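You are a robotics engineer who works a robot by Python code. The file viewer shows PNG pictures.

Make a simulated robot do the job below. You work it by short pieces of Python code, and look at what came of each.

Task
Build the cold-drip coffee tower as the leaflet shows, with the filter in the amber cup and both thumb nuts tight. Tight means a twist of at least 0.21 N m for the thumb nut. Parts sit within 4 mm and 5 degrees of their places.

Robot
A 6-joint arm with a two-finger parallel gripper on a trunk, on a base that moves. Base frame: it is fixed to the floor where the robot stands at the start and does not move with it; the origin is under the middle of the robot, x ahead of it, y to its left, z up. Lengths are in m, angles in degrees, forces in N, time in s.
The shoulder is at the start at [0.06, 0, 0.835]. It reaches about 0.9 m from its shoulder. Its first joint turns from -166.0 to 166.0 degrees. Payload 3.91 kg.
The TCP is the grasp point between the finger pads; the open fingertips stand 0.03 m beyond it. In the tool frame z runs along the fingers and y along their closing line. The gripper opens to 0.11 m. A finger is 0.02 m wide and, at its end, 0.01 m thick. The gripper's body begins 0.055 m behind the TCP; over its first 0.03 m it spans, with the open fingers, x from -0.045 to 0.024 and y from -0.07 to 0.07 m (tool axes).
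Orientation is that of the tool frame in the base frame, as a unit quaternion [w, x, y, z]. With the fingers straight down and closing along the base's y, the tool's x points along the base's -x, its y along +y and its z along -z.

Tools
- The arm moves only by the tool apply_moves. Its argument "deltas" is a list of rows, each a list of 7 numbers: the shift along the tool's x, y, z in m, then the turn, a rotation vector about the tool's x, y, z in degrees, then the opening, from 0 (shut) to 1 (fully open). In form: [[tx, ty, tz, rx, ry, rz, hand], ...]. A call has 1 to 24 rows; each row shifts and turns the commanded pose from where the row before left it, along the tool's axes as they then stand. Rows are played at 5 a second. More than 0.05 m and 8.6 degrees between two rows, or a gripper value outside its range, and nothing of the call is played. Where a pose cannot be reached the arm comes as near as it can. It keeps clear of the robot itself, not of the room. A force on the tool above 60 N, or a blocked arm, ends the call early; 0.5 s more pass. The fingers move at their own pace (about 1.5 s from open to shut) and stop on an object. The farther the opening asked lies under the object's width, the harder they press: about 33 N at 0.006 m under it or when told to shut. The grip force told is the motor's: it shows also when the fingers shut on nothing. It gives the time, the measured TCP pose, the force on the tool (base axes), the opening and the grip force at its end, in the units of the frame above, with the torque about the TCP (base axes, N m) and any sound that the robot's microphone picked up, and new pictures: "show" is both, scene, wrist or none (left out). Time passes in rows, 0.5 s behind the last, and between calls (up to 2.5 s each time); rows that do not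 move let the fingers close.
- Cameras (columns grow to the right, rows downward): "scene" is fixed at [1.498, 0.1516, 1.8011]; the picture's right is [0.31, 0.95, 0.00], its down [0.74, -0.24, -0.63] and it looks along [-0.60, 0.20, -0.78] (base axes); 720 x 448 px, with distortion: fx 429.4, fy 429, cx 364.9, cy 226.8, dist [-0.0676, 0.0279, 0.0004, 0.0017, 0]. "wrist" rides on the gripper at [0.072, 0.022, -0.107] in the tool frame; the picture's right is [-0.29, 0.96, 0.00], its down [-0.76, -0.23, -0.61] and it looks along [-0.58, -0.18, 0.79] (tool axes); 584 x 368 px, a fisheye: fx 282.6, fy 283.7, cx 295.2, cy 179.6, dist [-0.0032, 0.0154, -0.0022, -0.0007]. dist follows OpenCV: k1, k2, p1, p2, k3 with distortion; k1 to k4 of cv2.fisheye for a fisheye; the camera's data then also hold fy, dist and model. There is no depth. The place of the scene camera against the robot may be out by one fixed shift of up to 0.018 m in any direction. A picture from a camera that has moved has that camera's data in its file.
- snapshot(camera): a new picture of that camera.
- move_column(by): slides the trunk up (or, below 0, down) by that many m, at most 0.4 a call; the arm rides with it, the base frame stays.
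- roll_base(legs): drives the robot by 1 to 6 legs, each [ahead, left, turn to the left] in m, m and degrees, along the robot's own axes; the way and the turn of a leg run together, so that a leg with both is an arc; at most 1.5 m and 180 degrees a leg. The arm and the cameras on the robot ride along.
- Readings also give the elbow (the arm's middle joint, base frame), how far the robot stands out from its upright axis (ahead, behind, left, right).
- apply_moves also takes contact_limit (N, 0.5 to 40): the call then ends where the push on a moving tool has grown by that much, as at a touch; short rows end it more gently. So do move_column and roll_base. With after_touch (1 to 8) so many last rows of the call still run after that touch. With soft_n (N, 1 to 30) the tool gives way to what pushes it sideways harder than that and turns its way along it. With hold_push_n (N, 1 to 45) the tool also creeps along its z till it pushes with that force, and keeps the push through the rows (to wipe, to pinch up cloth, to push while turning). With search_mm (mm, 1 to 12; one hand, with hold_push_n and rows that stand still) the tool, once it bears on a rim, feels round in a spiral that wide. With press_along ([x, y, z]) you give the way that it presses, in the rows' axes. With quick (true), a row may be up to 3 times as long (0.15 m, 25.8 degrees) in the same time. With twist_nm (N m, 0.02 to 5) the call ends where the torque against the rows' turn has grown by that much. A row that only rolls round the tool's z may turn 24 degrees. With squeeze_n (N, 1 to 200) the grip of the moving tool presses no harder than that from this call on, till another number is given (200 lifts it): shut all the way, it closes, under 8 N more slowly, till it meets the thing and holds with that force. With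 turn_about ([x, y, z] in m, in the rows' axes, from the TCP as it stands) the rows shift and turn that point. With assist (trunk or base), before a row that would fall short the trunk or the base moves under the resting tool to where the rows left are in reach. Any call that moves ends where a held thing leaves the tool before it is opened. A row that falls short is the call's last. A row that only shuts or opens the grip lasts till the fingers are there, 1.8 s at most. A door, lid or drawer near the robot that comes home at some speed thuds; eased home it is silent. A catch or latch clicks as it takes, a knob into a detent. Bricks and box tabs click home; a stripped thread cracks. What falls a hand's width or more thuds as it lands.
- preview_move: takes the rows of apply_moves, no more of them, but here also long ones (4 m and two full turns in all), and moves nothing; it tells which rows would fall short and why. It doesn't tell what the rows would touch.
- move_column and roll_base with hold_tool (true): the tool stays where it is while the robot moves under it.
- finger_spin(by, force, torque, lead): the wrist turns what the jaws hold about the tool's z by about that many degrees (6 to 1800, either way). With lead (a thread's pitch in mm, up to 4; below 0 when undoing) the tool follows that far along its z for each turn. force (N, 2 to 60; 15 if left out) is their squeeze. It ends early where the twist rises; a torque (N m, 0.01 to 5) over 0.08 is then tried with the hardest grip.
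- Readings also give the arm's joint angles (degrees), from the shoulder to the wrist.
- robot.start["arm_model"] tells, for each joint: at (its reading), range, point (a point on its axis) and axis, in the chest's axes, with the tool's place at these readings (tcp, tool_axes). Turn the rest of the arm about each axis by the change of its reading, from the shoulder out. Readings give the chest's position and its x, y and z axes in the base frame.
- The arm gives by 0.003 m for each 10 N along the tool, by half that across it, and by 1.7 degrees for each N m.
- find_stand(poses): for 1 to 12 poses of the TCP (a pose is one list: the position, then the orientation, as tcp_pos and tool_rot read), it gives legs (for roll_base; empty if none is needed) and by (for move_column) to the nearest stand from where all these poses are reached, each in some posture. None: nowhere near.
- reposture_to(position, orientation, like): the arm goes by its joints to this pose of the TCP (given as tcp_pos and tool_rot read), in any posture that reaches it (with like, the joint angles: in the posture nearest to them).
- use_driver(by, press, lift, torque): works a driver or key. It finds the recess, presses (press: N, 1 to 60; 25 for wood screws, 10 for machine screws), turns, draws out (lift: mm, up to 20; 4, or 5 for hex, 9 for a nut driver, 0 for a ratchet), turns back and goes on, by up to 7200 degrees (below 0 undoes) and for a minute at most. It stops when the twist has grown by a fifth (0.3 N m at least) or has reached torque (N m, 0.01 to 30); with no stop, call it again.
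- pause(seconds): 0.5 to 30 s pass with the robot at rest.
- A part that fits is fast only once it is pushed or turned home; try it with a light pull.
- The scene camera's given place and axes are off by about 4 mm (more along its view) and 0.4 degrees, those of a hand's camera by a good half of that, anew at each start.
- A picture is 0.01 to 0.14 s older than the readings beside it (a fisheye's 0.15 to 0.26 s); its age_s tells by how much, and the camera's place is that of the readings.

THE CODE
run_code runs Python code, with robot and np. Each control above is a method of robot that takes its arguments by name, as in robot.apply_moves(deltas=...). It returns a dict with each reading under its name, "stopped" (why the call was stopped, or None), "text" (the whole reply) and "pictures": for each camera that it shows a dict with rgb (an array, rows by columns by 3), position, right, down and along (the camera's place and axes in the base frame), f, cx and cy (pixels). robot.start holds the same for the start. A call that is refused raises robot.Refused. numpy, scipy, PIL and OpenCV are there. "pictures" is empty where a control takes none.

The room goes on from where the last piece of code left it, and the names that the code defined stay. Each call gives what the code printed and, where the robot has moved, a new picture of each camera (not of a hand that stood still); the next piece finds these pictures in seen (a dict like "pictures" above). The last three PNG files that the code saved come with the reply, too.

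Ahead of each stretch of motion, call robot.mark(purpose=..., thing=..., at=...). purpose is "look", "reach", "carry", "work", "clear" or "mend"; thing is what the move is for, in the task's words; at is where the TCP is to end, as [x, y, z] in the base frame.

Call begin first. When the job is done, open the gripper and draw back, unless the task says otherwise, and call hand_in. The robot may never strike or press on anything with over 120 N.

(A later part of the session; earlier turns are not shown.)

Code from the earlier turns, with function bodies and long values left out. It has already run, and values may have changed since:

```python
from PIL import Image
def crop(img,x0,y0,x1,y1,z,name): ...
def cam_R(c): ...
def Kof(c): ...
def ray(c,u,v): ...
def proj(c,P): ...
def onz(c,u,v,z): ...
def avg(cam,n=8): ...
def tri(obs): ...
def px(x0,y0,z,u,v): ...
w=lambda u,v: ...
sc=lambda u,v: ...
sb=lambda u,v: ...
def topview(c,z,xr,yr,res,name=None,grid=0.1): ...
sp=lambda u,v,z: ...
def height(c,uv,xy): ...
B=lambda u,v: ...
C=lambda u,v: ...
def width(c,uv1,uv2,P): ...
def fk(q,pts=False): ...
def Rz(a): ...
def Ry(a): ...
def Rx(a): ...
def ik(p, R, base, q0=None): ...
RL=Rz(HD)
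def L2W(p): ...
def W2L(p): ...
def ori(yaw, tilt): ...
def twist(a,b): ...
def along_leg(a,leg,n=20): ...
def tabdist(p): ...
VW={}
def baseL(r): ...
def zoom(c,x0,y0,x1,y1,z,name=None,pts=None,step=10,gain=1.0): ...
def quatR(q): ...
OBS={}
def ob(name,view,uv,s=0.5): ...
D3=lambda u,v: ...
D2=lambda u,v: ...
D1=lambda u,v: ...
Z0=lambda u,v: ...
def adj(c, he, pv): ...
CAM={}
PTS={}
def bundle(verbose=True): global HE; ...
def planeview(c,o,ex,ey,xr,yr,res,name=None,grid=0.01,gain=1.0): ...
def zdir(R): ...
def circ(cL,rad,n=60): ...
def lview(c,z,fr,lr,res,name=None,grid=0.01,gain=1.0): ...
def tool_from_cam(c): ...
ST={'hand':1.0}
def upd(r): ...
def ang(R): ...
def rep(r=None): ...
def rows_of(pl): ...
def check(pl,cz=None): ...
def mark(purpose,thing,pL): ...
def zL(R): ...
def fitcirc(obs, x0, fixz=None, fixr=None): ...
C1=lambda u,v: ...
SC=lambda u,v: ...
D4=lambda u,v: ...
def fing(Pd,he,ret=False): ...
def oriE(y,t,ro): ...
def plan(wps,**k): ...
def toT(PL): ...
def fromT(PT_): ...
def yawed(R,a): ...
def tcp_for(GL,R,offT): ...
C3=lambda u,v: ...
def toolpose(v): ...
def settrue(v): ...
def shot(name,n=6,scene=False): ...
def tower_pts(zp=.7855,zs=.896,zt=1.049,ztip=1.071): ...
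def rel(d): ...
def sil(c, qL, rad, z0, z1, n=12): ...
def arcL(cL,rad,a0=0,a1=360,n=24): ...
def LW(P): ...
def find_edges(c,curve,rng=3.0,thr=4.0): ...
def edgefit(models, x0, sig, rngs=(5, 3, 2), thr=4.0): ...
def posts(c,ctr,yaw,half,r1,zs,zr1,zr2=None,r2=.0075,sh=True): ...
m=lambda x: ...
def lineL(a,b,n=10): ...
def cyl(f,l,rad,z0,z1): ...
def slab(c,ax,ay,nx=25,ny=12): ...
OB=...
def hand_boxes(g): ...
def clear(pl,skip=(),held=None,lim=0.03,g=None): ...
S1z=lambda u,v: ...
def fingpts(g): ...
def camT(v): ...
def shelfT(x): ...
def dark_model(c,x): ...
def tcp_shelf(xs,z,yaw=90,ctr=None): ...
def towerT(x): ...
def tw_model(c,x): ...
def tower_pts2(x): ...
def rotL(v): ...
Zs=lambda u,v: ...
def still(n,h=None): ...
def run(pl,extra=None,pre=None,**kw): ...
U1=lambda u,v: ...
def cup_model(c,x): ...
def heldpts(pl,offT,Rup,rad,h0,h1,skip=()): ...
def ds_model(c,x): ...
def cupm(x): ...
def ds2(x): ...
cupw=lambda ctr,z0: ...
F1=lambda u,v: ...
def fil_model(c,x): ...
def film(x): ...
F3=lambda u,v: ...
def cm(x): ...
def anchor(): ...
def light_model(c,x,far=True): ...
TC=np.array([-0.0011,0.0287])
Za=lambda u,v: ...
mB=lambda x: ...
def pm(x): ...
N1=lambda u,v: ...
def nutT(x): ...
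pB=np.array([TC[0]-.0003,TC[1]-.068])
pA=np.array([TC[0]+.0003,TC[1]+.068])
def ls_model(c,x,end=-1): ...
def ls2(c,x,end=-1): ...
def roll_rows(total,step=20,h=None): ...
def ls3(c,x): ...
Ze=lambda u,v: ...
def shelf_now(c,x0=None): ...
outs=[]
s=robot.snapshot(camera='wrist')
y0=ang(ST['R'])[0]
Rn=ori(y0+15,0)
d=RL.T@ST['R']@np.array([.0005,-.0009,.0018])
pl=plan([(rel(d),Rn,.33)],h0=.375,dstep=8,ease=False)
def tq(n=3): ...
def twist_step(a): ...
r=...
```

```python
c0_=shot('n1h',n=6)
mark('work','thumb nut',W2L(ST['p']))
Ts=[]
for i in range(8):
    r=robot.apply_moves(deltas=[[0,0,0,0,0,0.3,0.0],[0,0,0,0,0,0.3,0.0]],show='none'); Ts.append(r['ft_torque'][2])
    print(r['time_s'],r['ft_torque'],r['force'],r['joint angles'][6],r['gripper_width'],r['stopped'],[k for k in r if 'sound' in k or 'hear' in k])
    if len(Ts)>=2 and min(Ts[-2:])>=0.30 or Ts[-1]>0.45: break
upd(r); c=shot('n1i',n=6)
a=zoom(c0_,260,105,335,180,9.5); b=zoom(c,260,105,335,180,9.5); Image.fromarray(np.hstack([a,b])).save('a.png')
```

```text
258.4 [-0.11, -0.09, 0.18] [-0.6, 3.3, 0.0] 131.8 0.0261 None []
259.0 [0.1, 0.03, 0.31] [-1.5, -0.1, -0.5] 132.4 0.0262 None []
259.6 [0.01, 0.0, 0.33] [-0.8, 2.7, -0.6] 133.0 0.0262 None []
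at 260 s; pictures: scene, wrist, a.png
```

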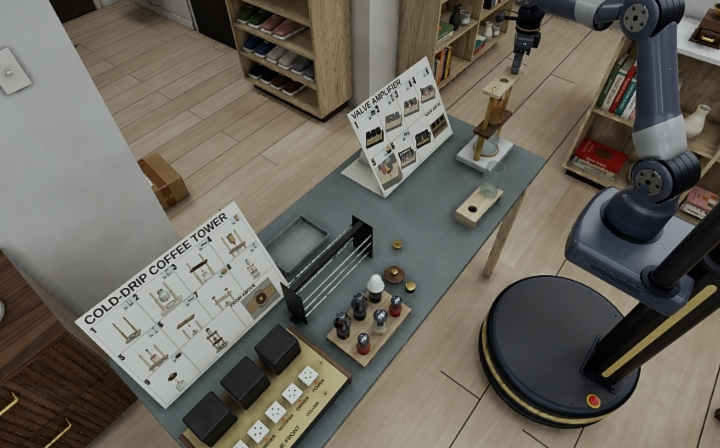

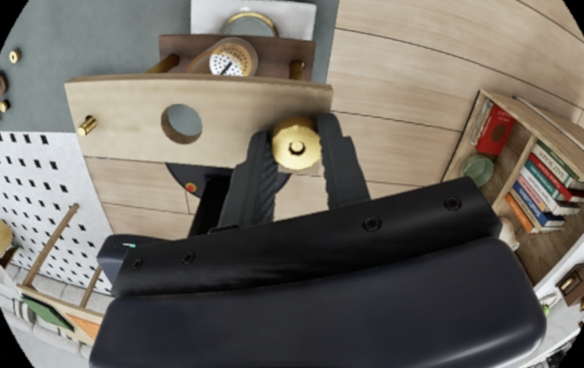

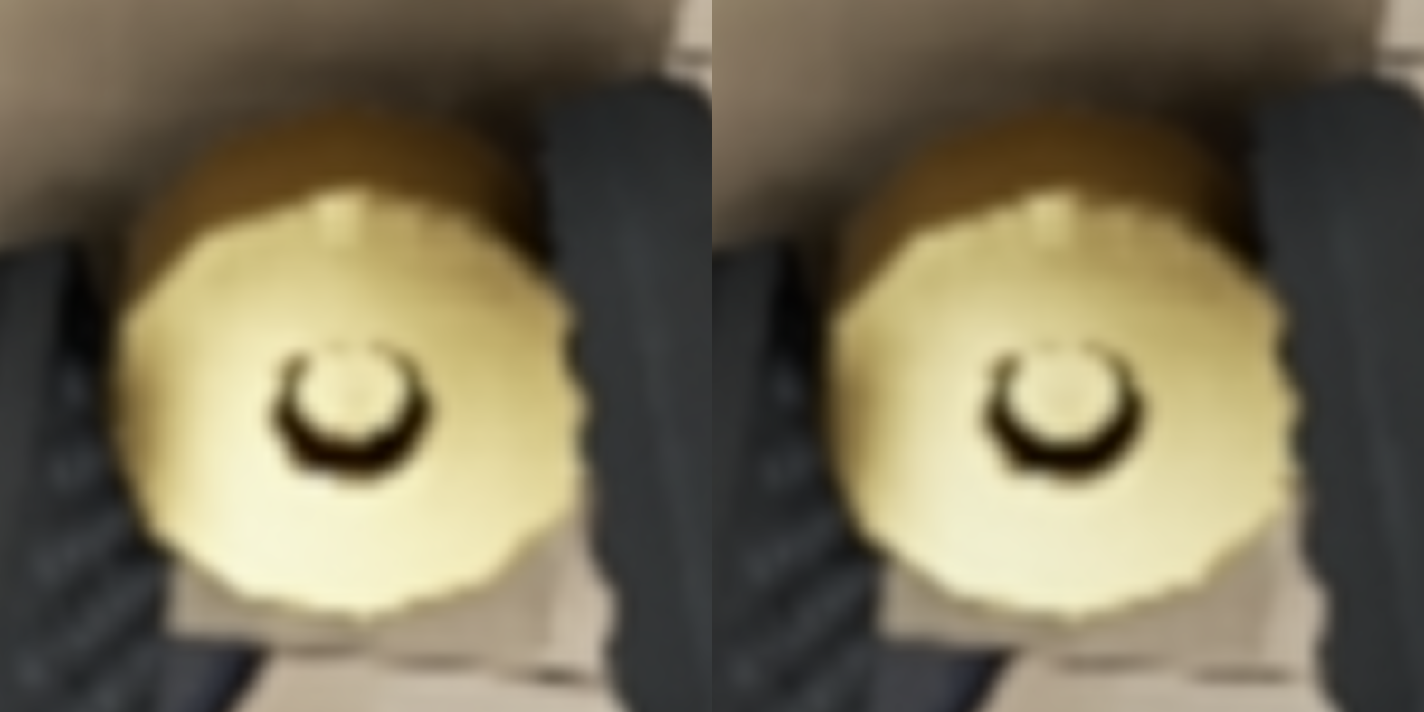

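```python
ST['cp']=W2L(ST['p']); ST['cR']=ST['R'].copy(); c0=ST['cp'].copy(); y0=ang(ST['R'])[0]
OB['nutB']=cyl(pB[0],pB[1],.014,1.06,1.076); OB['lshelf']=slab((TC[0],TC[1],1.0605),(.028,0,0),(0,.085,0),12,30)
n2=W2L(PTS['n2']); Rn2=ori(45,0); pre=np.array([n2[0],n2[1],.83])
wp=[(c0+[0,0,.03],None,.38),((-.005,.12,1.14),ori(-105,0),.38),((-.01,.33,1.10),ori(-45,0),.38),((-.005,.50,1.0),ori(15,0),.38),(pre+[0,0,.09],Rn2,.38),(pre,Rn2,.38)]
pl=plan(wp,h0=.38,step=0.045,dstep=8.3,blend=0.03); check(pl); clear(pl)
mark('clear','thumb nut',wp[0][0]); run(None,extra=still(1,.38))
mark('reach','second thumb nut',pre); run(pl,extra=still(1))
c=shot('n2a',scene=True); zoom(c,200,20,400,200,5.5,'b.png'); zoom(CAM['Sn2a'],470,55,535,105,16,'c.png',gain=1.3)
```

```text
rows 29 max step [3. 4. 3. 0. 3. 7. 0.] min [-37.  33.  44.  -0.  62. -10.   0.] max [ 23.  74.  67.  -0.  85. 133.   0.]
{'postB': (0.0152, 't+', [-0.004, -0.039, 1.101]), 'cage': (0.0278, 'bcam', [0.005, 0.553, 0.83]), 'lshelf': (0.0109, 't-', [-0.004, -0.039, 1.101]), 'nutB': (0.0054, 't+', [-0.004, -0.039, 1.101])}
t 260.1 stop None | L [-0.0015 -0.0375  1.0953] read [-0.0018 -0.0382  1.0957] yaw/tilt/roll [-157.91    0.09    0.09] | F(L) [-0.1  0.2  0.5] T(L) [-0.01  0.02 -0.01] w 0.0414 g 0.1 q [23.1, 41.8, 0.0, 57.1, -0.1, 81.1, 133.5] cz 1.0905
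    {'mean force': [-0.22, 0.83, -0.38], "joints allow a turn about the tool's z of": [30.0, -300.0]}
   meas-cmd mm [2.2 1.1 0.4] deg(L) [ 0.04  0.05 -0.52]
t 267.4 stop None | L [0.0152 0.5535 0.8321] read [0.0151 0.5534 0.8298] yaw/tilt/roll [44.26 -0.01 -0.31] | F(L) [-0.4 -0.4 -0.8] T(L) [ 0.02 -0.02  0.01] w 0.0414 g 0.0 q [-36.6, 74.9, 0.0, 41.7, -0.3, 63.2, -8.8] cz 1.09
    {"joints allow a turn about the tool's z of": [180.0, -160.0]}
   meas-cmd mm [10.6  0.1  2.1] deg(L) [-0.23 -0.21 -0.74]
at 267 s; pictures: scene, wrist, b.png, c.png
```

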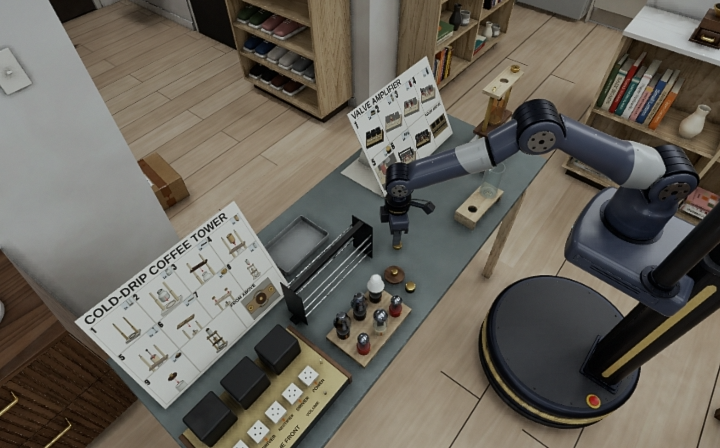

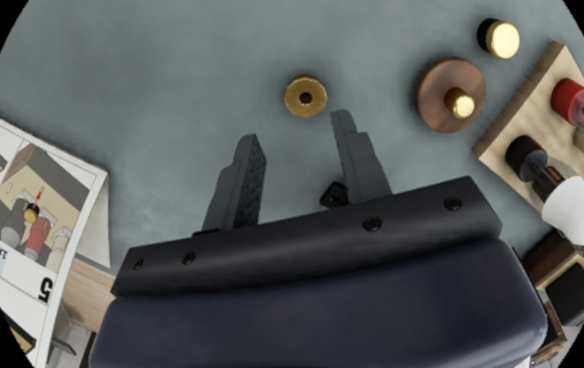

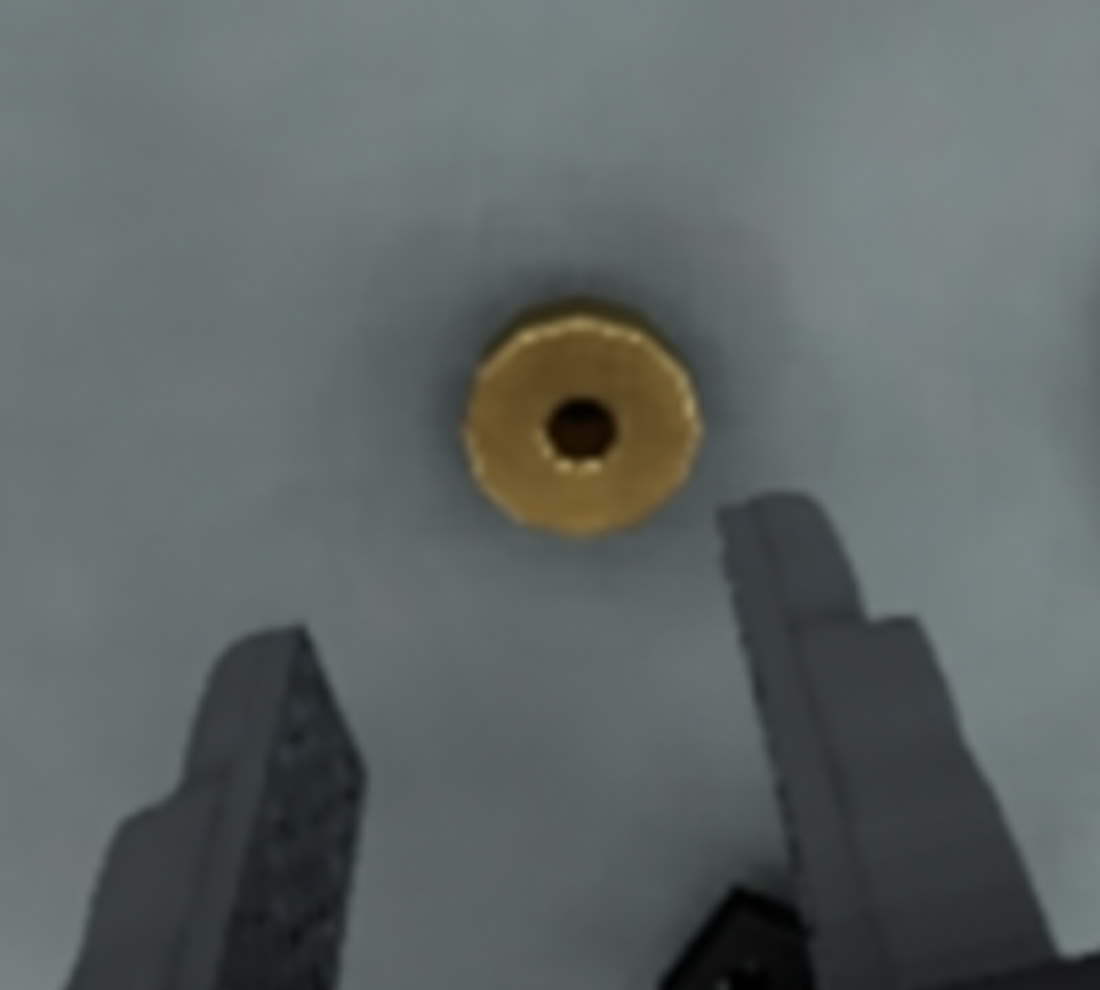

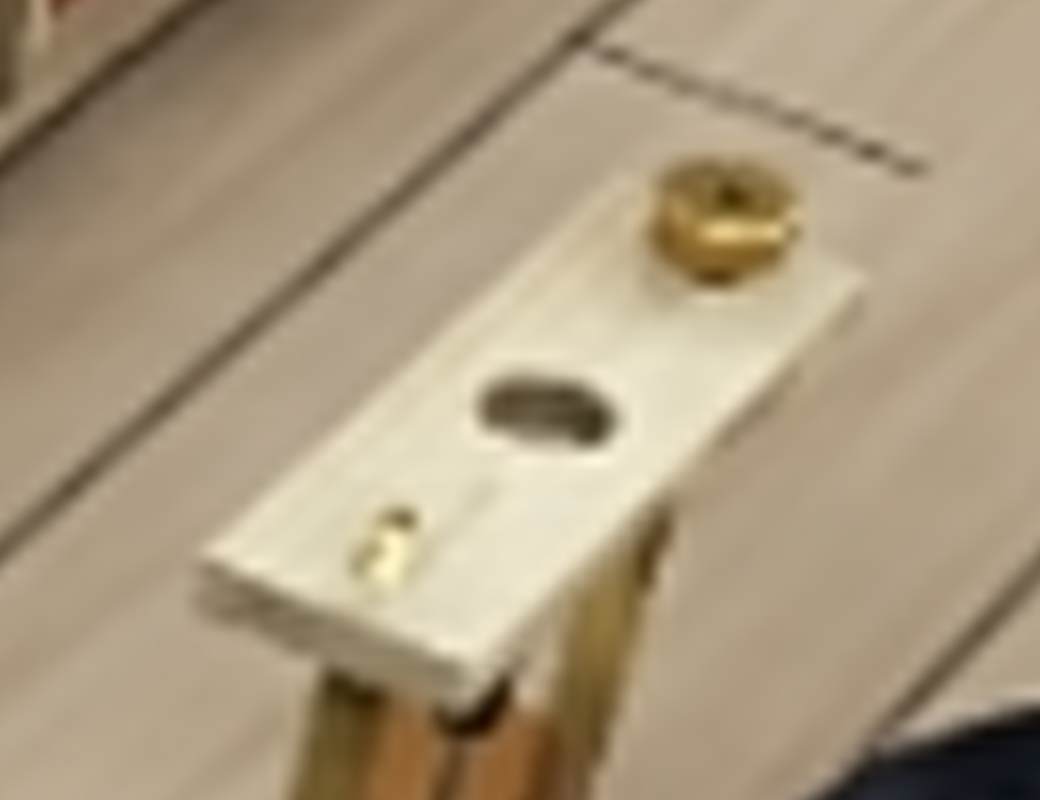

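```python
ST['cR']=rotL([-.16,-.17,-.72])@ST['cR']; ST['cp']=W2L(ST['p'])
x,info=edgefit(lambda x:[(c,arcL((x[0],x[1],.7745),x[2],n=20))],[n2[0],n2[1],.0042],[.004,.004,.0005],rngs=(4,3,2)); print(x,info); ob('n2','n2a',proj(c,L2W((x[0],x[1],.7745)))[0],.3)
ob('leafL','n2a',(107.5,171.5),1.0); ob('lidk','n2a',(462.5,107),1.0)
bundle(['n2','lidk']); settrue('n2a'); rep(); n2=W2L(PTS['n2']); c=CAM['n2a']
xo,info=edgefit(lambda x:[(c,arcL((x[0],x[1],x[2]),.0136,n=48))],n2,[.003,.003,.0005],rngs=(3,2)); print(xo,info)
d=n2+[0,0,.0185]-W2L(ST['p'])-RL.T@ST['R']@np.array([.0005,0,0]); print(d); Rn=ori(44.5,0)
mark('reach','second thumb nut',rel(d))
pl=plan([(rel(d*[1,1,.6]),Rn,.36),(rel(d),Rn,.35)],step=0.015,blend=0.008)
run(pl,extra=still(1)+still(2,0.0),squeeze_n=200)
shot('n2b'); ct=camT('n2b')
def nutT(x): return [(ct,arcL((x[0],x[1],x[2]),.0041,n=20)),(ct,arcL((x[0],x[1],x[2]),.0136,-40,40,12)),(ct,arcL((x[0],x[1],x[2]),.0136,140,220,12))]
xn,info=edgefit(nutT,[0,0,.0187],[.003,.003,.0005],rngs=(4,3,2)); print(xn,info)
zoom(ct,250,100,350,190,11,'a.png',pts=[(LW(np.vstack([k for _,k in nutT(xn)])),(255,0,0)),(LW(arcL((0,0,.0187),.0041)),(0,255,0))],gain=1.3)
zoom(CAM['n2a'],400,35,510,150,9,'b.png',gain=1.3)
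```

```text
[0.0019 0.5526 0.0039] {'n': 20, 'med': 0.06, 'out': 0}
HE mm [-1.3684  0.1619 -2.6342] deg [-0.2577  0.1201 -0.1637] sd [0.2755 0.5008 0.7118] [0.0763 0.0638 0.0744]
0 [-0.   0.2 -0.1] [-0.    0.01  0.01] rms 0.32 []
S [ 8.3 -3.3 -4.8] [-0.31 -0.26  0.45] rms 0.3 [('glH', [-1.2, 0.4])]
c1 [ 0.6 -0.8 -0.6] [-0.01 -0.04  0.02] rms 0.43 []
c2 [-0.2 -0.3  0.3] [-0.    0.01  0.02] rms 0.26 []
c3 [ 0.4  1.3 -0.1] [ 0.01 -0.03 -0.06] rms 0.29 []
c4 [-0.8  1.1 -1.3] [ 0.06  0.   -0.03] rms 0.06 []
c5 [ 0.3 -0.3  0.1] [-0.01 -0.01  0.01] rms 0.02 []
c6 [ 0.9 -0.5  0.3] [-0.03  0.01  0.03] rms 0.17 []
d1 [ 0.4 -0.3  0.3] [-0.04 -0.06 -0.02] rms 0.27 []
d2 [-0.  -0.1 -0.1] [-0.02  0.02 -0.02] rms 0.31 []
d3 [-0.1 -0.8 -0.2] [-0.01 -0.04  0.09] rms 0.34 [('topB', [1.1, -0.7])]
d4 [-0.4 -0.1  0.3] [0.   0.   0.02] rms 0.35 []
f1 [ 0.1  0.8 -0.3] [ 0.03  0.01 -0.01] rms 0.31 []
f2 [-0.   0.7 -0.7] [ 0.02 -0.   -0.01] rms 0.27 []
f3 [ 0.5  0.5 -0.7] [ 0.03 -0.    0.01] rms 0.22 []
l1 [-0.  -0.4 -0.4] [-0.01  0.01  0.  ] rms 0.06 []
l2 [-0.6  0.4  0.4] [ 0.    0.01 -0.01] rms 0.27 []
n1a [ 0.8 -1.4 -0.7] [-0.01 -0.01  0.01] rms 0.4 []
n2a [-0.7 -0.3  4.3] [-0.02  0.04  0.02] rms 0.83 [('lidk', [1.6, -0.7])]
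s1 [-0.9  0.7  0.4] [ 0.02  0.05 -0.04] rms 0.24 []
u1 [-0.3 -0.2  1.2] [-0.04  0.02  0.01] rms 0.33 []
n2 [0.0045 0.5534 0.774 ] [0.6 0.6 1.1]
lidk [-0.0502  0.6431  0.7894] [0.9 1.  1.6]
t 267.4 stop None | L [0.0161 0.5534 0.8364] read [0.0151 0.5534 0.8298] yaw/tilt/roll [44.27  0.02 -0.35] | F(L) [-0.4 -0.4 -0.8] T(L) [ 0.02 -0.02  0.01] w 0.0414 g 0.0 q [-36.6, 74.9, 0.0, 41.7, -0.3, 63.2, -8.8] cz 1.09
    {"joints allow a turn about the tool's z of": [180.0, -160.0]}
[0.0042 0.5533 0.7744] {'n': 48, 'med': 0.18, 'out': 0}
[-0.0113  0.0004 -0.0439]
t 269.5 stop None | L [0.0032 0.5543 0.7894] read [0.0029 0.5532 0.7911] yaw/tilt/roll [44.17  0.14  0.05] | F(L) [-1.1 -0.9  7.7] T(L) [-0.02  0.02  0.04] w 0.0264 g 33.5 q [-37.1, 77.9, 0.0, 43.4, 0.0, 58.7, -8.4] cz 1.09
    {'mean force': [0.28, 1.43, 7.15], "joints allow a turn about the tool's z of": [180.0, -160.0]}
   meas-cmd mm [-0.7  0.3  1.2] deg(L) [ 0.14 -0.07 -0.33]
[-0.0005  0.0001  0.014 ] {'n': 40, 'med': 0.11, 'out': 4}
at 270 s; pictures: scene, wrist, a.png, b.png
```

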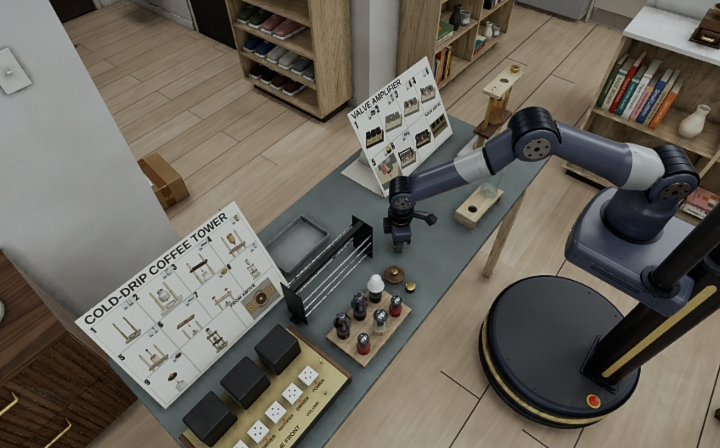

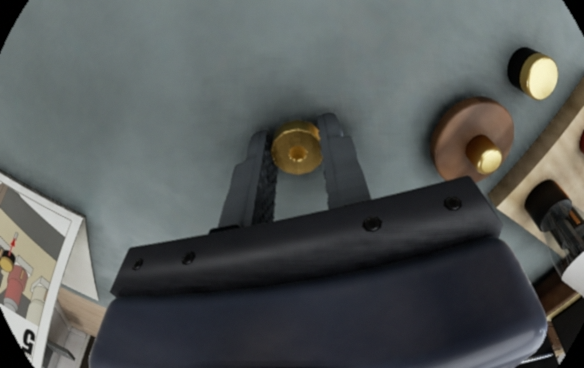

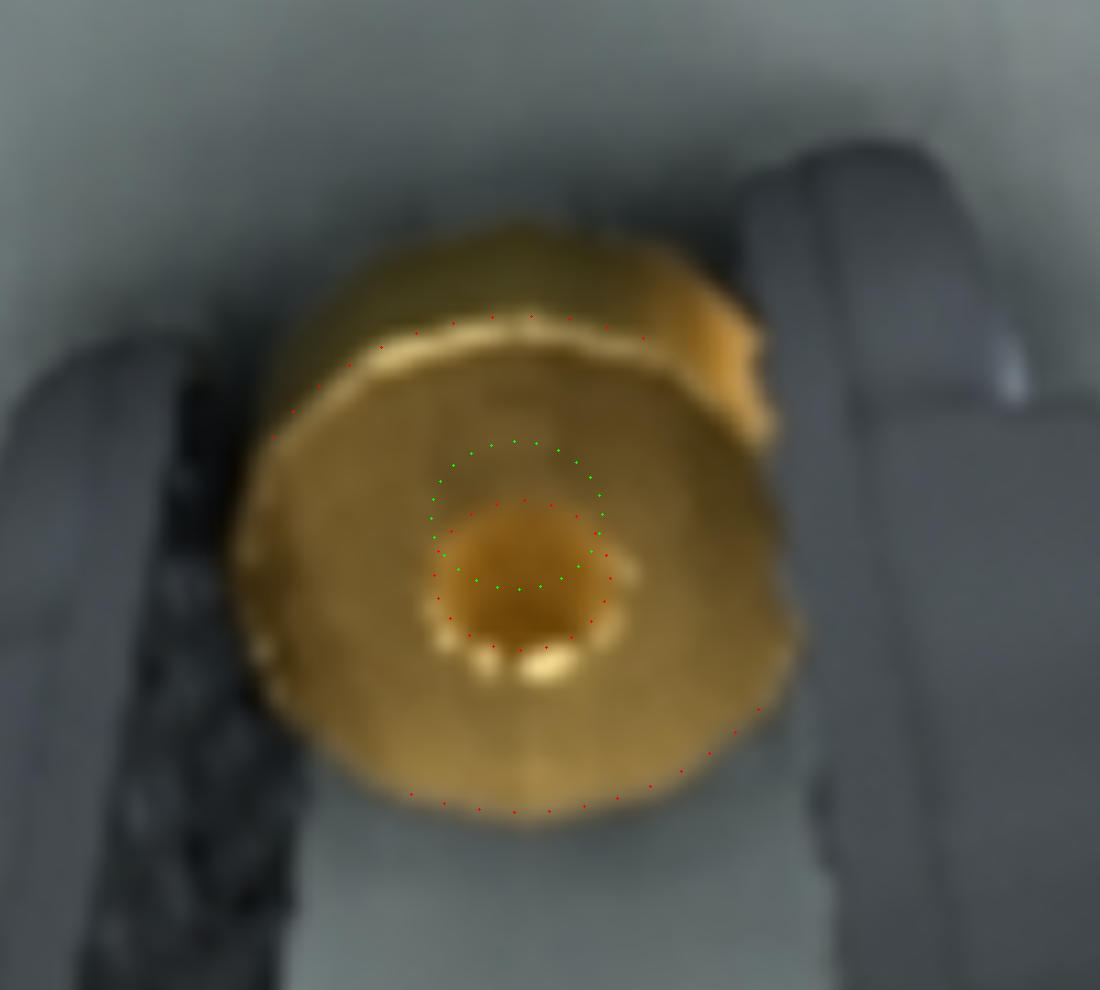

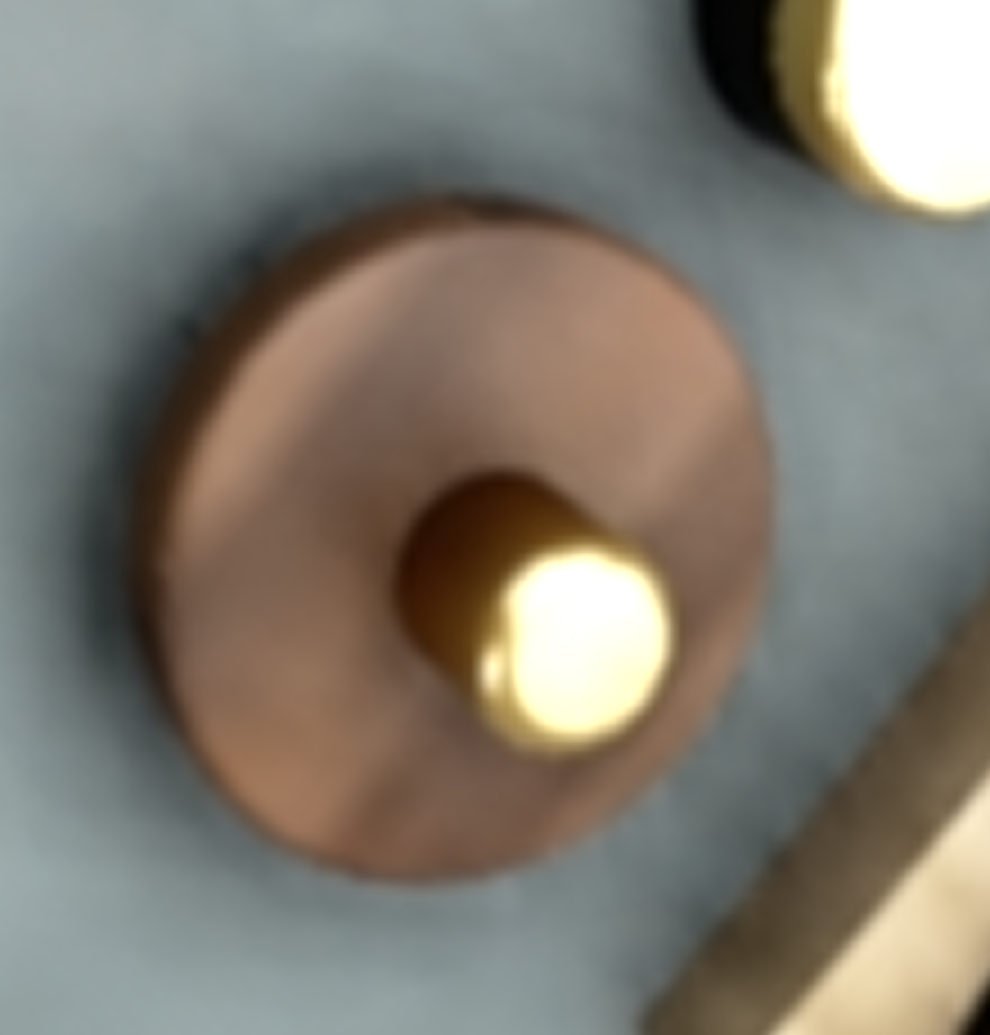

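```python
for n in list(OBS): OBS[n].pop('n2a',None)
nut_T=np.array([-.0004,.0001,.0146]); ST['cR']=rotL([.05,0,-.15])@ST['cR']; c0=ST['cp'].copy()
Ra=ori(135,0); tA=np.r_[pA+[-.0005,0],0]-RL.T@Ra@nut_T*[1,1,0]; tA[2]=1.0725+.030+.05
wp=[(c0+[0,0,.16],ori(48,0)),((0,.42,1.09),ori(72,0)),((0,.24,1.165),ori(105,0)),(tA,Ra)]
pl=plan(wp,step=0.044,blend=0.07); check(pl); clear(pl,g=.028)
mark('carry','second thumb nut',tA); run(pl,extra=still(2))
c=shot('n2c',n=8,scene=True); zoom(c,200,0,420,220,5,'b.png')
```

```text
rows 19 max step [ 4.  5.  3.  0.  4. 11.  0.] min [ -37.   33.   43.   -0.   61. -146.    0.] max [ 9. 77. 61.  0. 87. -9.  0.]
{'cage': (0.0276, 'bcam', [0.004, 0.554, 0.794])}
t 274.4 stop None | L [-0.0017  0.097   1.1521] read [-0.0019  0.0956  1.1507] yaw/tilt/roll [134.79   0.37  -0.17] | F(L) [ 0.5 -0.2 -1.3] T(L) [ 0.06  0.05 -0.01] w 0.0264 g 33.2 q [9.5, 33.5, 0.0, 60.5, 0.3, 86.2, -145.6] cz 1.0907
    {'mean force': [-0.22, 0.01, -0.5], "joints allow a turn about the tool's z of": [310.0, -20.0]}
   meas-cmd mm [-0.7  0.5 -0.4] deg(L) [ 0.38  0.14 -0.21]
at 274 s; pictures: scene, wrist, b.png
```

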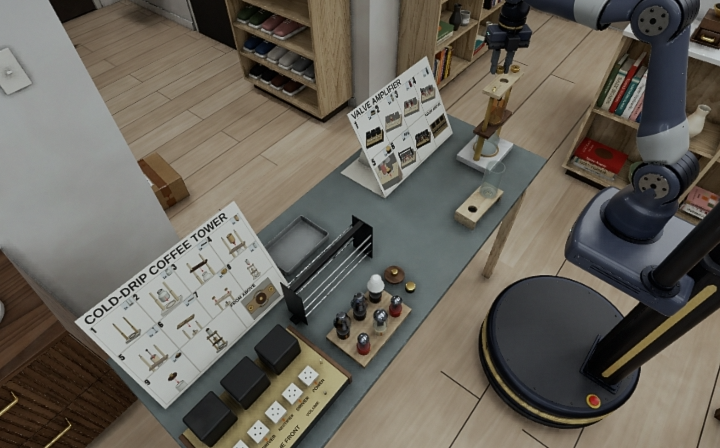

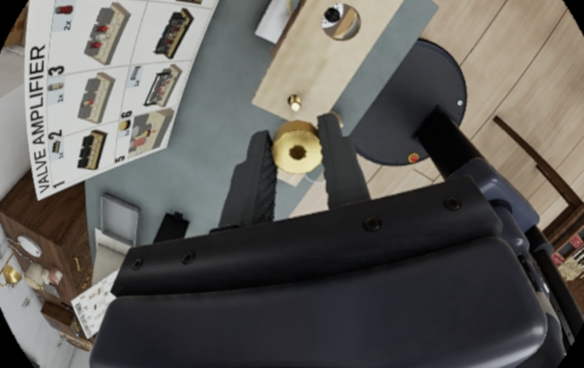

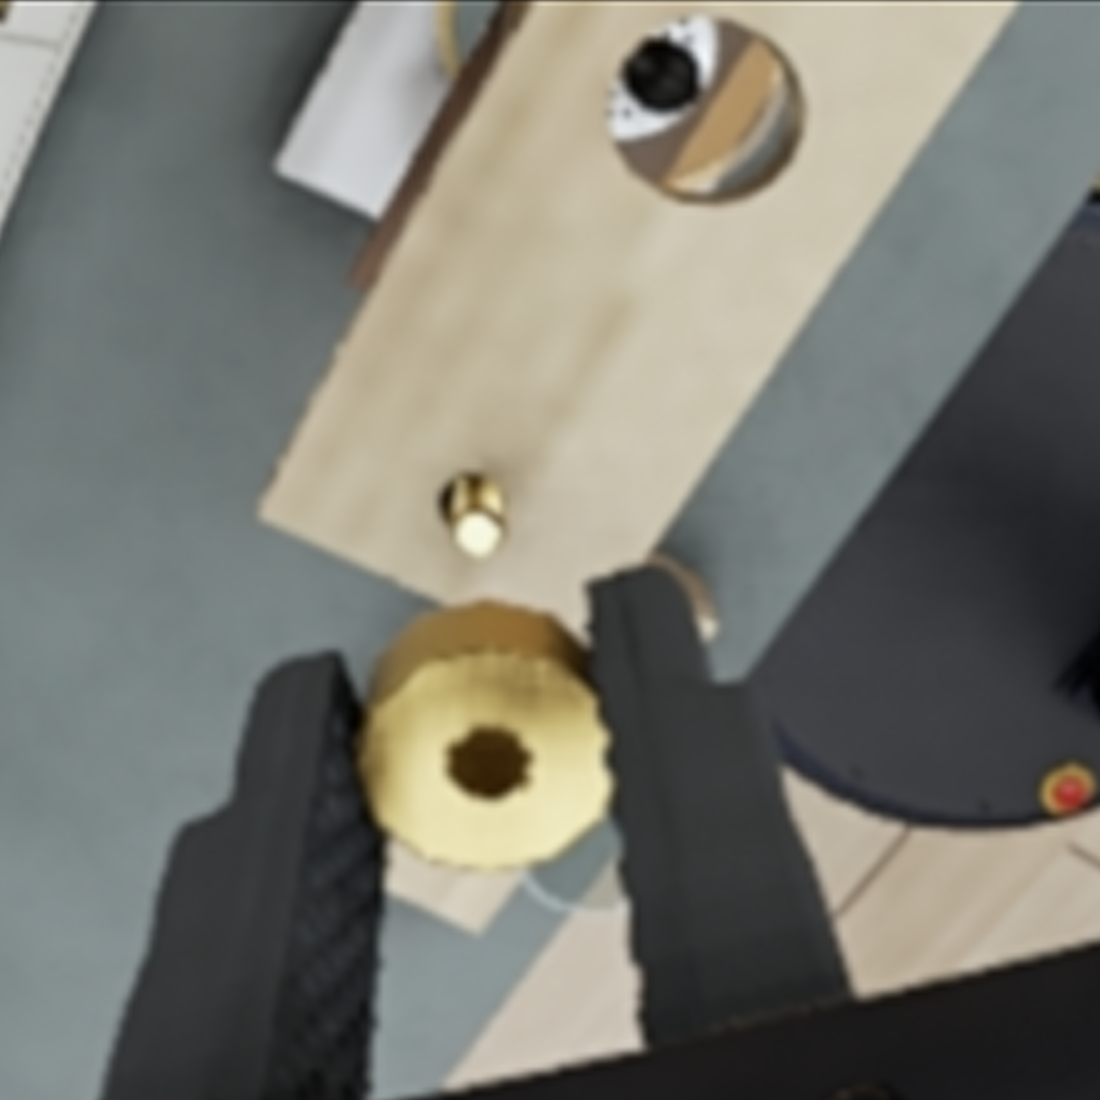

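```python
def ls4(c,x):
    T=towerT(x)
    return [(c,T(arcL((0,0,0),.0134,n=30))),(c,T(lineL((-.028,-.015,0),(-.028,.055,0),20))),(c,T(lineL((.028,.055,0),(.028,.082,0),10))),(c,T(lineL((.026,.085,0),(.002,.085,0),10)))]
xl7,info=edgefit(lambda x:ls4(c,x),[TC[0],TC[1],1.0605,-.004],[.003,.003,.002,.006],rngs=(4,2,1.5)); print(xl7,info,'hole A',towerT(xl7)([[0,.068,0]]))
zt=xl7[2]+0.013
xtip,info=edgefit(lambda x:[(c,arcL((x[0],x[1],zt),x[2],n=20))],[pA[0],pA[1],.003],[.003,.003,.0003],rngs=(2.5,1.5)); print('tip',xtip,info)
nb=fromT(nut_T+[0,0,.015]); print('nut',nb)
zoom(c,245,0,370,180,6,'a.png',pts=[(LW(np.vstack([k for _,k in ls4(c,xl7)]+[arcL((xtip[0],xtip[1],zt),.003),arcL(towerT(xl7)([[0,.068,0]])[0],.0046)])),(255,0,0))])
d=np.r_[xtip[:2]-nb[:2],0]; print(d)
if np.abs(d).max()<0.003:
    ST['cR']=rotL([.25,.1,-.15])@ST['cR']; Rn=ori(ang(ST['cR'])[0],0)
    d=d-(RL.T@(Rn-ST['cR'])@np.array([0,0,.03]))*[1,1,0]; print(d)
    mark('carry','second thumb nut',rel(d+[0,0,-.054]))
    pl=plan([(rel(d+[0,0,-.02]),Rn),(rel(d+[0,0,-.0605]),Rn)],step=0.005,blend=0.002,ease=False)
    r=run(pl,contact_limit=4.0); print('nut bottom',fromT(nut_T+[0,0,.015]))
    c=shot('n2d',n=8,scene=True); zoom(c,200,0,420,220,5,'b.png')
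```

```text
[-0.002   0.0328  1.0611 -0.006 ] {'n': 68, 'med': 0.08, 'out': 2} hole A [[-0.0016  0.1008  1.0611]]
tip [-0.0003  0.0966  0.0033] {'n': 13, 'med': 0.33, 'out': 0}
nut [-0.0021  0.0974  1.1225]
[ 0.0018 -0.0008  0.    ]
[ 0.0017 -0.0007  0.    ]
t 277.3 stop stopped in row 12: the force on the tool changed by as much as was asked; the commanded pose now lies on the row's line, as far along as the tool got | L [0.0002 0.0956 1.1042] read [-0.0006  0.0942  1.1041] yaw/tilt/roll [134.82  -0.08  -0.05] | F(L) [ 0.  -0.1 -1.1] T(L) [ 0.01 -0.03 -0.01] w 0.0264 g 33.0 q [9.4, 35.3, 0.0, 66.0, -0.1, 78.6, -145.5] cz 1.0906
    {"joints allow a turn about the tool's z of": [310.0, -20.0], 'stopped in row 12': "the force on the tool changed by as much as was asked; the commanded pose now lies on the row's line, as far along as the tool got"}
   meas-cmd mm [0. 0. 0.] deg(L) [-0.02 -0.09 -0.03]
nut bottom [-0.0001  0.0958  1.0746]
at 277 s; pictures: scene, wrist, a.png, b.png
```

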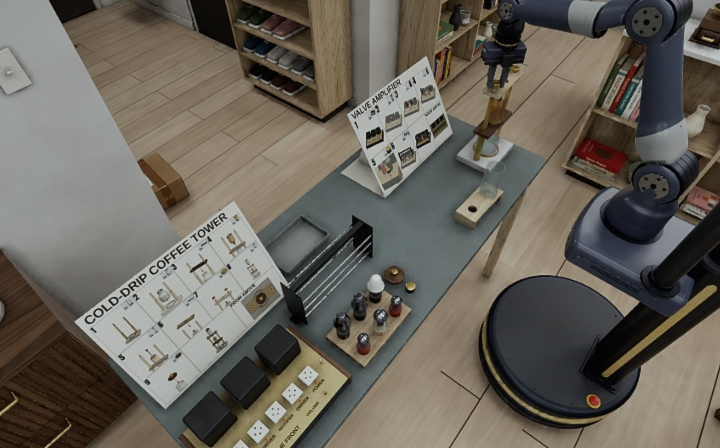

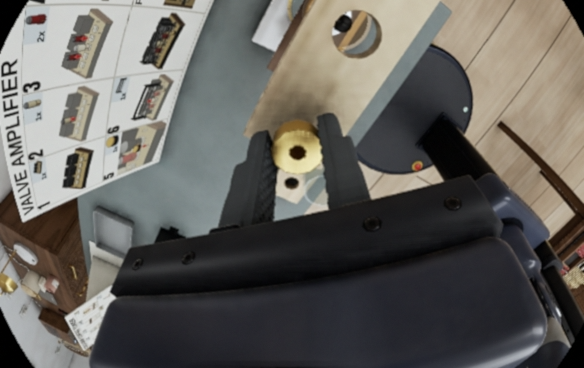

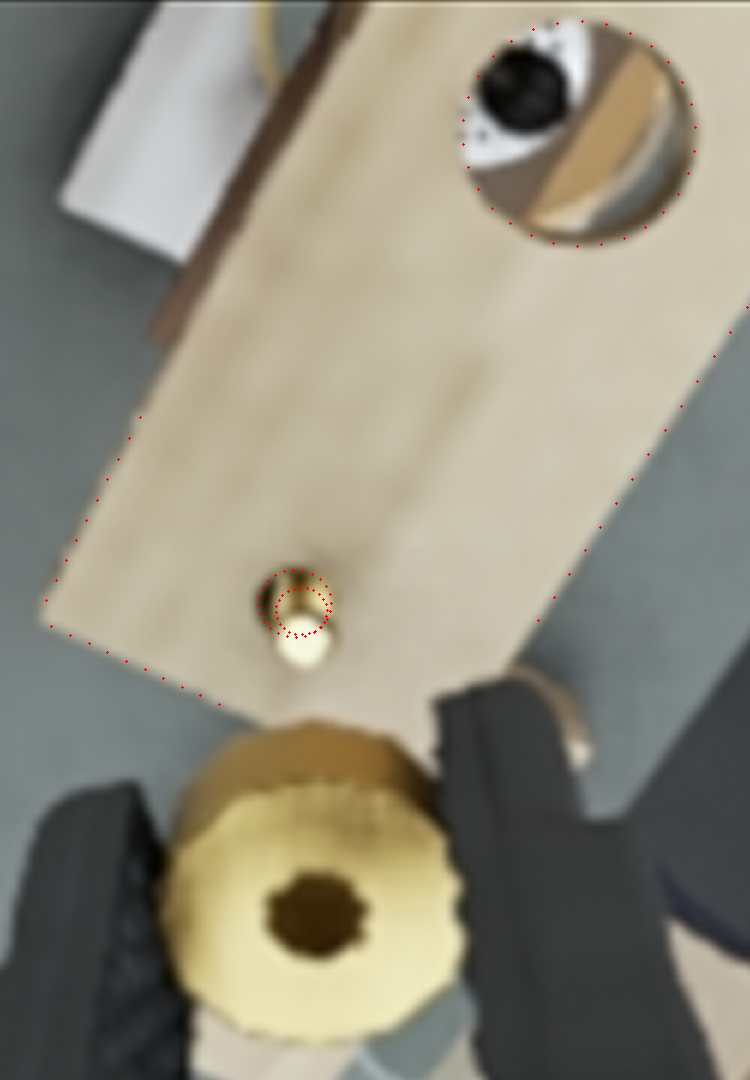

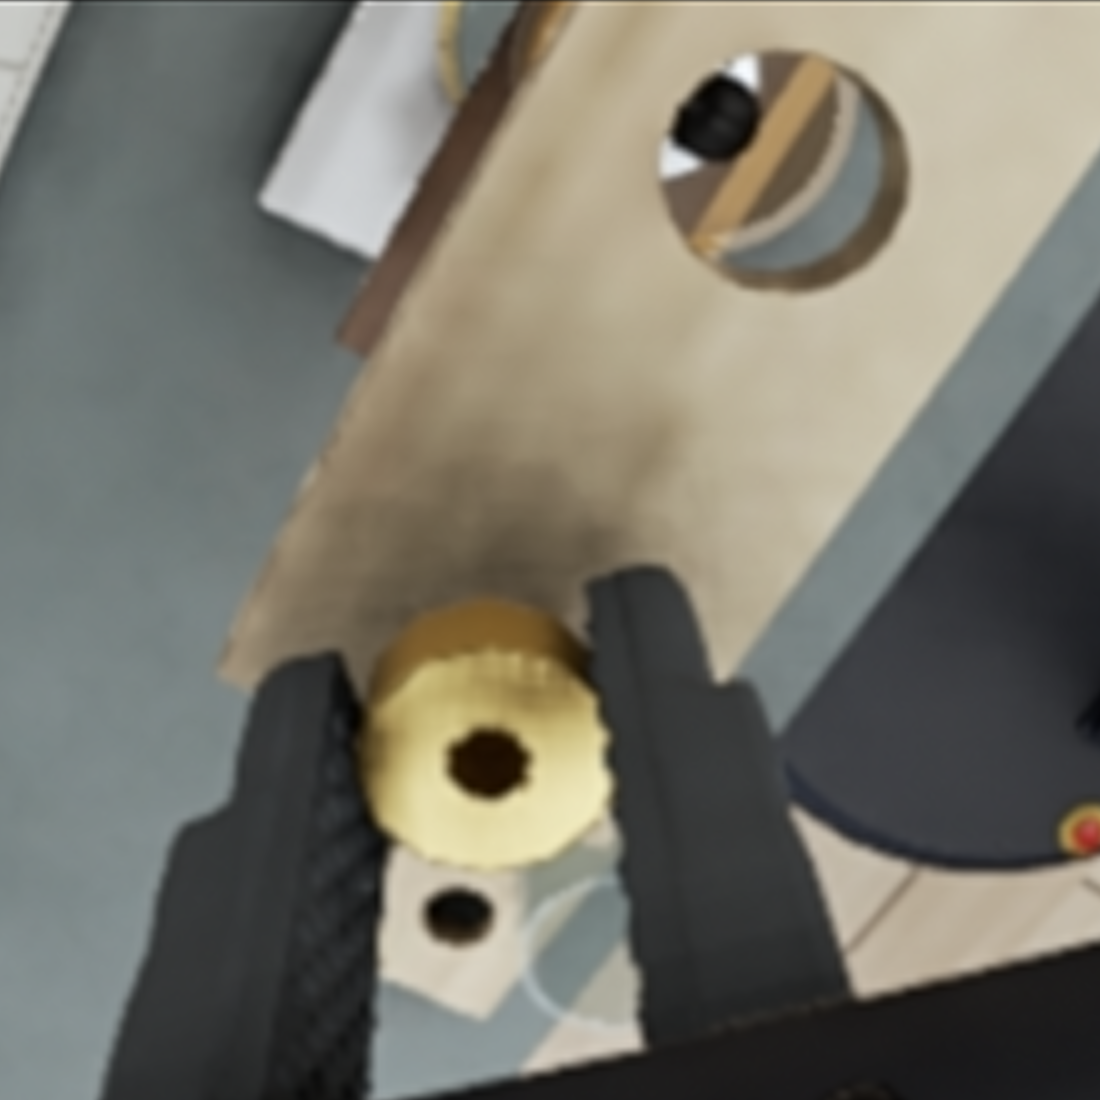

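```python
import inspect
print(list(CAM.keys())[-12:])
print(ST.keys())
rep()
```

```text
['Sn1f', 'n1g', 'Sn1g', 'n1h', 'n1i', 'n2a', 'Sn2a', 'n2b', 'n2c', 'Sn2c', 'n2d', 'Sn2d']
dict_keys(['hand', 'r', 'p', 'R', 'cp', 'cR'])
t 277.3 stop stopped in row 12: the force on the tool changed by as much as was asked; the commanded pose now lies on the row's line, as far along as the tool got | L [0.0002 0.0956 1.1042] read [-0.0006  0.0942  1.1041] yaw/tilt/roll [134.82  -0.08  -0.05] | F(L) [ 0.  -0.1 -1.1] T(L) [ 0.01 -0.03 -0.01] w 0.0264 g 33.0 q [9.4, 35.3, 0.0, 66.0, -0.1, 78.6, -145.5] cz 1.0906
    {"joints allow a turn about the tool's z of": [310.0, -20.0], 'stopped in row 12': "the force on the tool changed by as much as was asked; the commanded pose now lies on the row's line, as far along as the tool got"}
at 277 s; pictures: none, as the robot has not moved
```

```python
print(TC,pA,pB,nut_T)
Image.fromarray(np.clip(CAM['n2d']['f32'],0,255).astype(np.uint8)).resize((1168,736),Image.BICUBIC).save('a.png')
Image.fromarray(np.clip(CAM['n2c']['f32'],0,255).astype(np.uint8)).resize((1168,736),Image.BICUBIC).save('b.png')
```

```text
[-0.0011  0.0287] [-0.0008  0.0967] [-0.0014 -0.0393] [-0.0004  0.0001  0.0146]
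at 277 s; pictures: a.png, b.png
```

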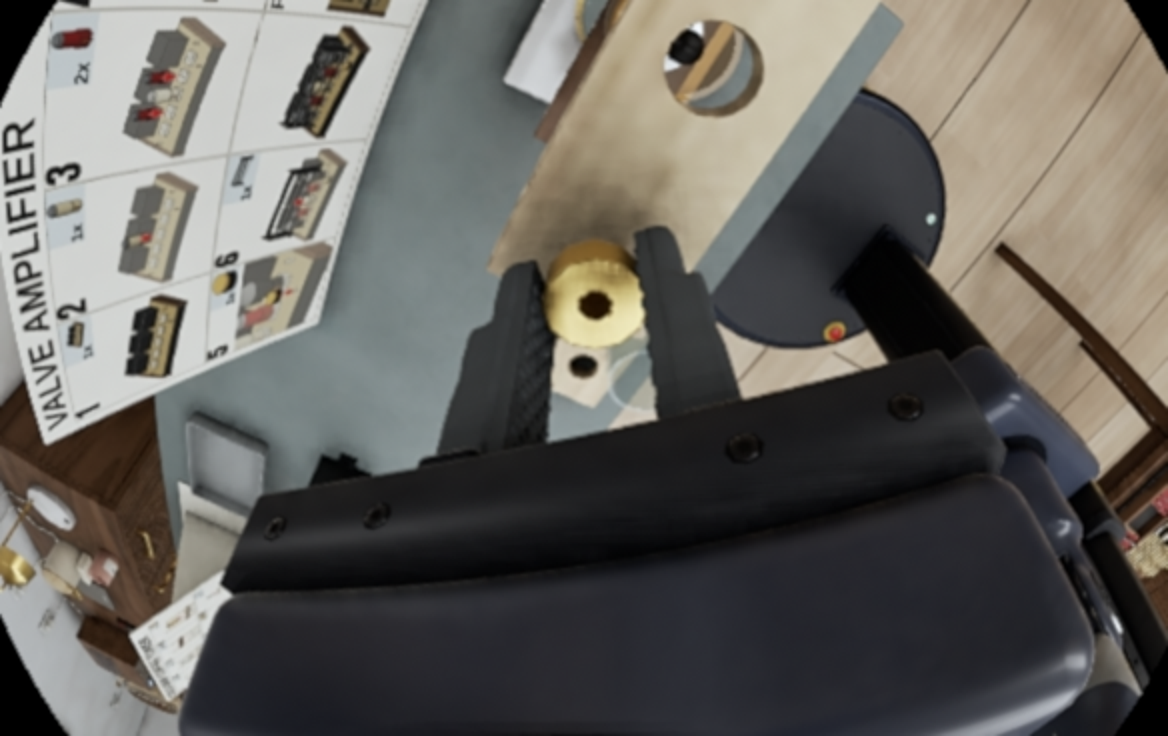

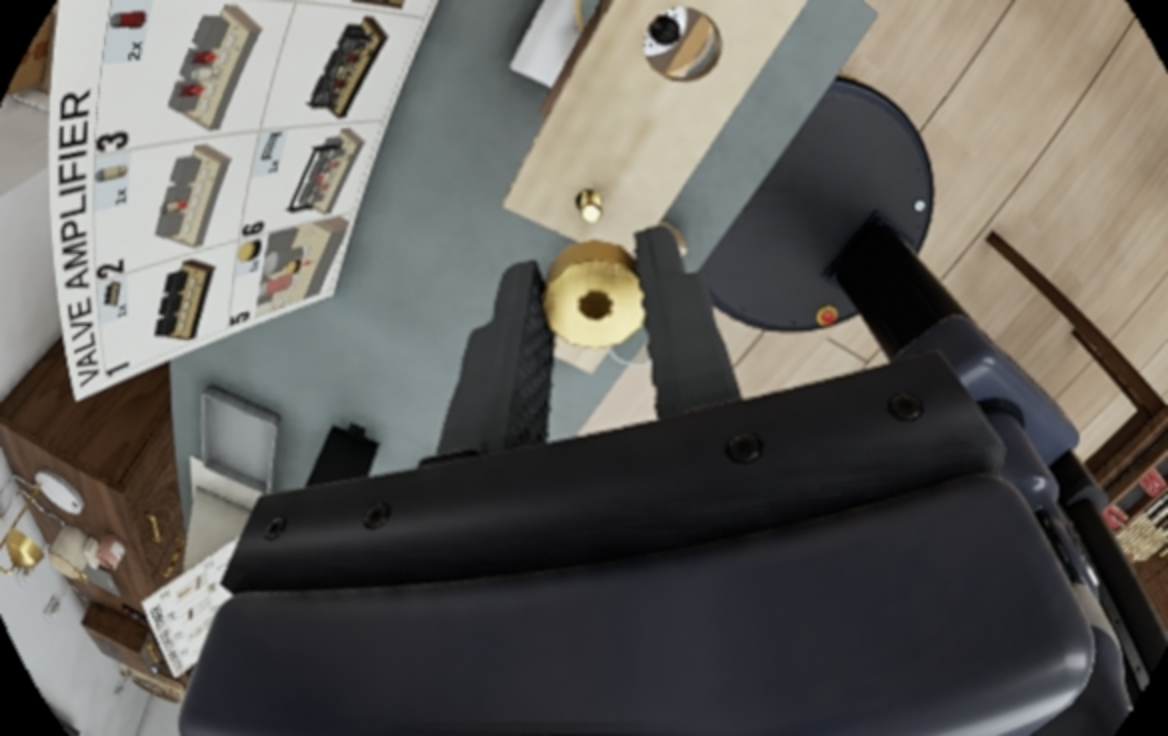

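```python
res={}
for nm in ['n2c','n2d']:
    c=CAM[nm]
    def ls5(c,x):
        T=towerT(x)
        out=[(c,T(arcL((0,0,0),.0134,n=30))),(c,T(lineL((-.028,-.015,0),(-.028,.05,0),20))),(c,T(lineL((.028,.05,0),(.028,.082,0),10)))]
        if nm=='n2c': out.append((c,T(lineL((.026,.085,0),(.002,.085,0),10))))
        else: out.append((c,T(lineL((.027,.085,0),(.022,.085,0),4))))
        return out
    x,info=edgefit(lambda x:ls5(c,x),[-0.0015,0.0325,1.0605,0.0],[.004,.004,.0015,.008],rngs=(6,3,2,1.5))
    res[nm]=x; print(nm,np.round(x,4),info,'holeA',np.round(towerT(x)([[0,.068,0]]),4))
    T=towerT(x)
    pts=[(LW(cv),(255,0,0)) for _,cv in ls5(c,x)]+[(LW(T(arcL((0,.068,0),.0045))),(0,255,0)),(LW(T(arcL((0,.068,.012),.0035))),(0,0,255))]
    zoom(c,235,0,415,190,5,nm+'.png',pts)
print(fromT(np.array(nut_T)+[0,0,.015]), W2L(CAM['n2d']['position']), W2L(CAM['n2c']['position']))
print(ST['cp'])
```

```text
n2c [-0.0021  0.0328  1.061  -0.0062] {'n': 70, 'med': 0.08, 'out': 3} holeA [[-0.0016  0.1008  1.061 ]]
n2d [-0.0015  0.0315  1.0616 -0.0114] {'n': 64, 'med': 0.16, 'out': 2} holeA [[-0.0007  0.0995  1.0616]]
[-0.0001  0.0958  1.0746] [0.0368 0.0284 1.2133] [0.0353 0.029  1.2606]
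[0.0002 0.0956 1.1042]
at 277 s; pictures: n2c.png, n2d.png
```

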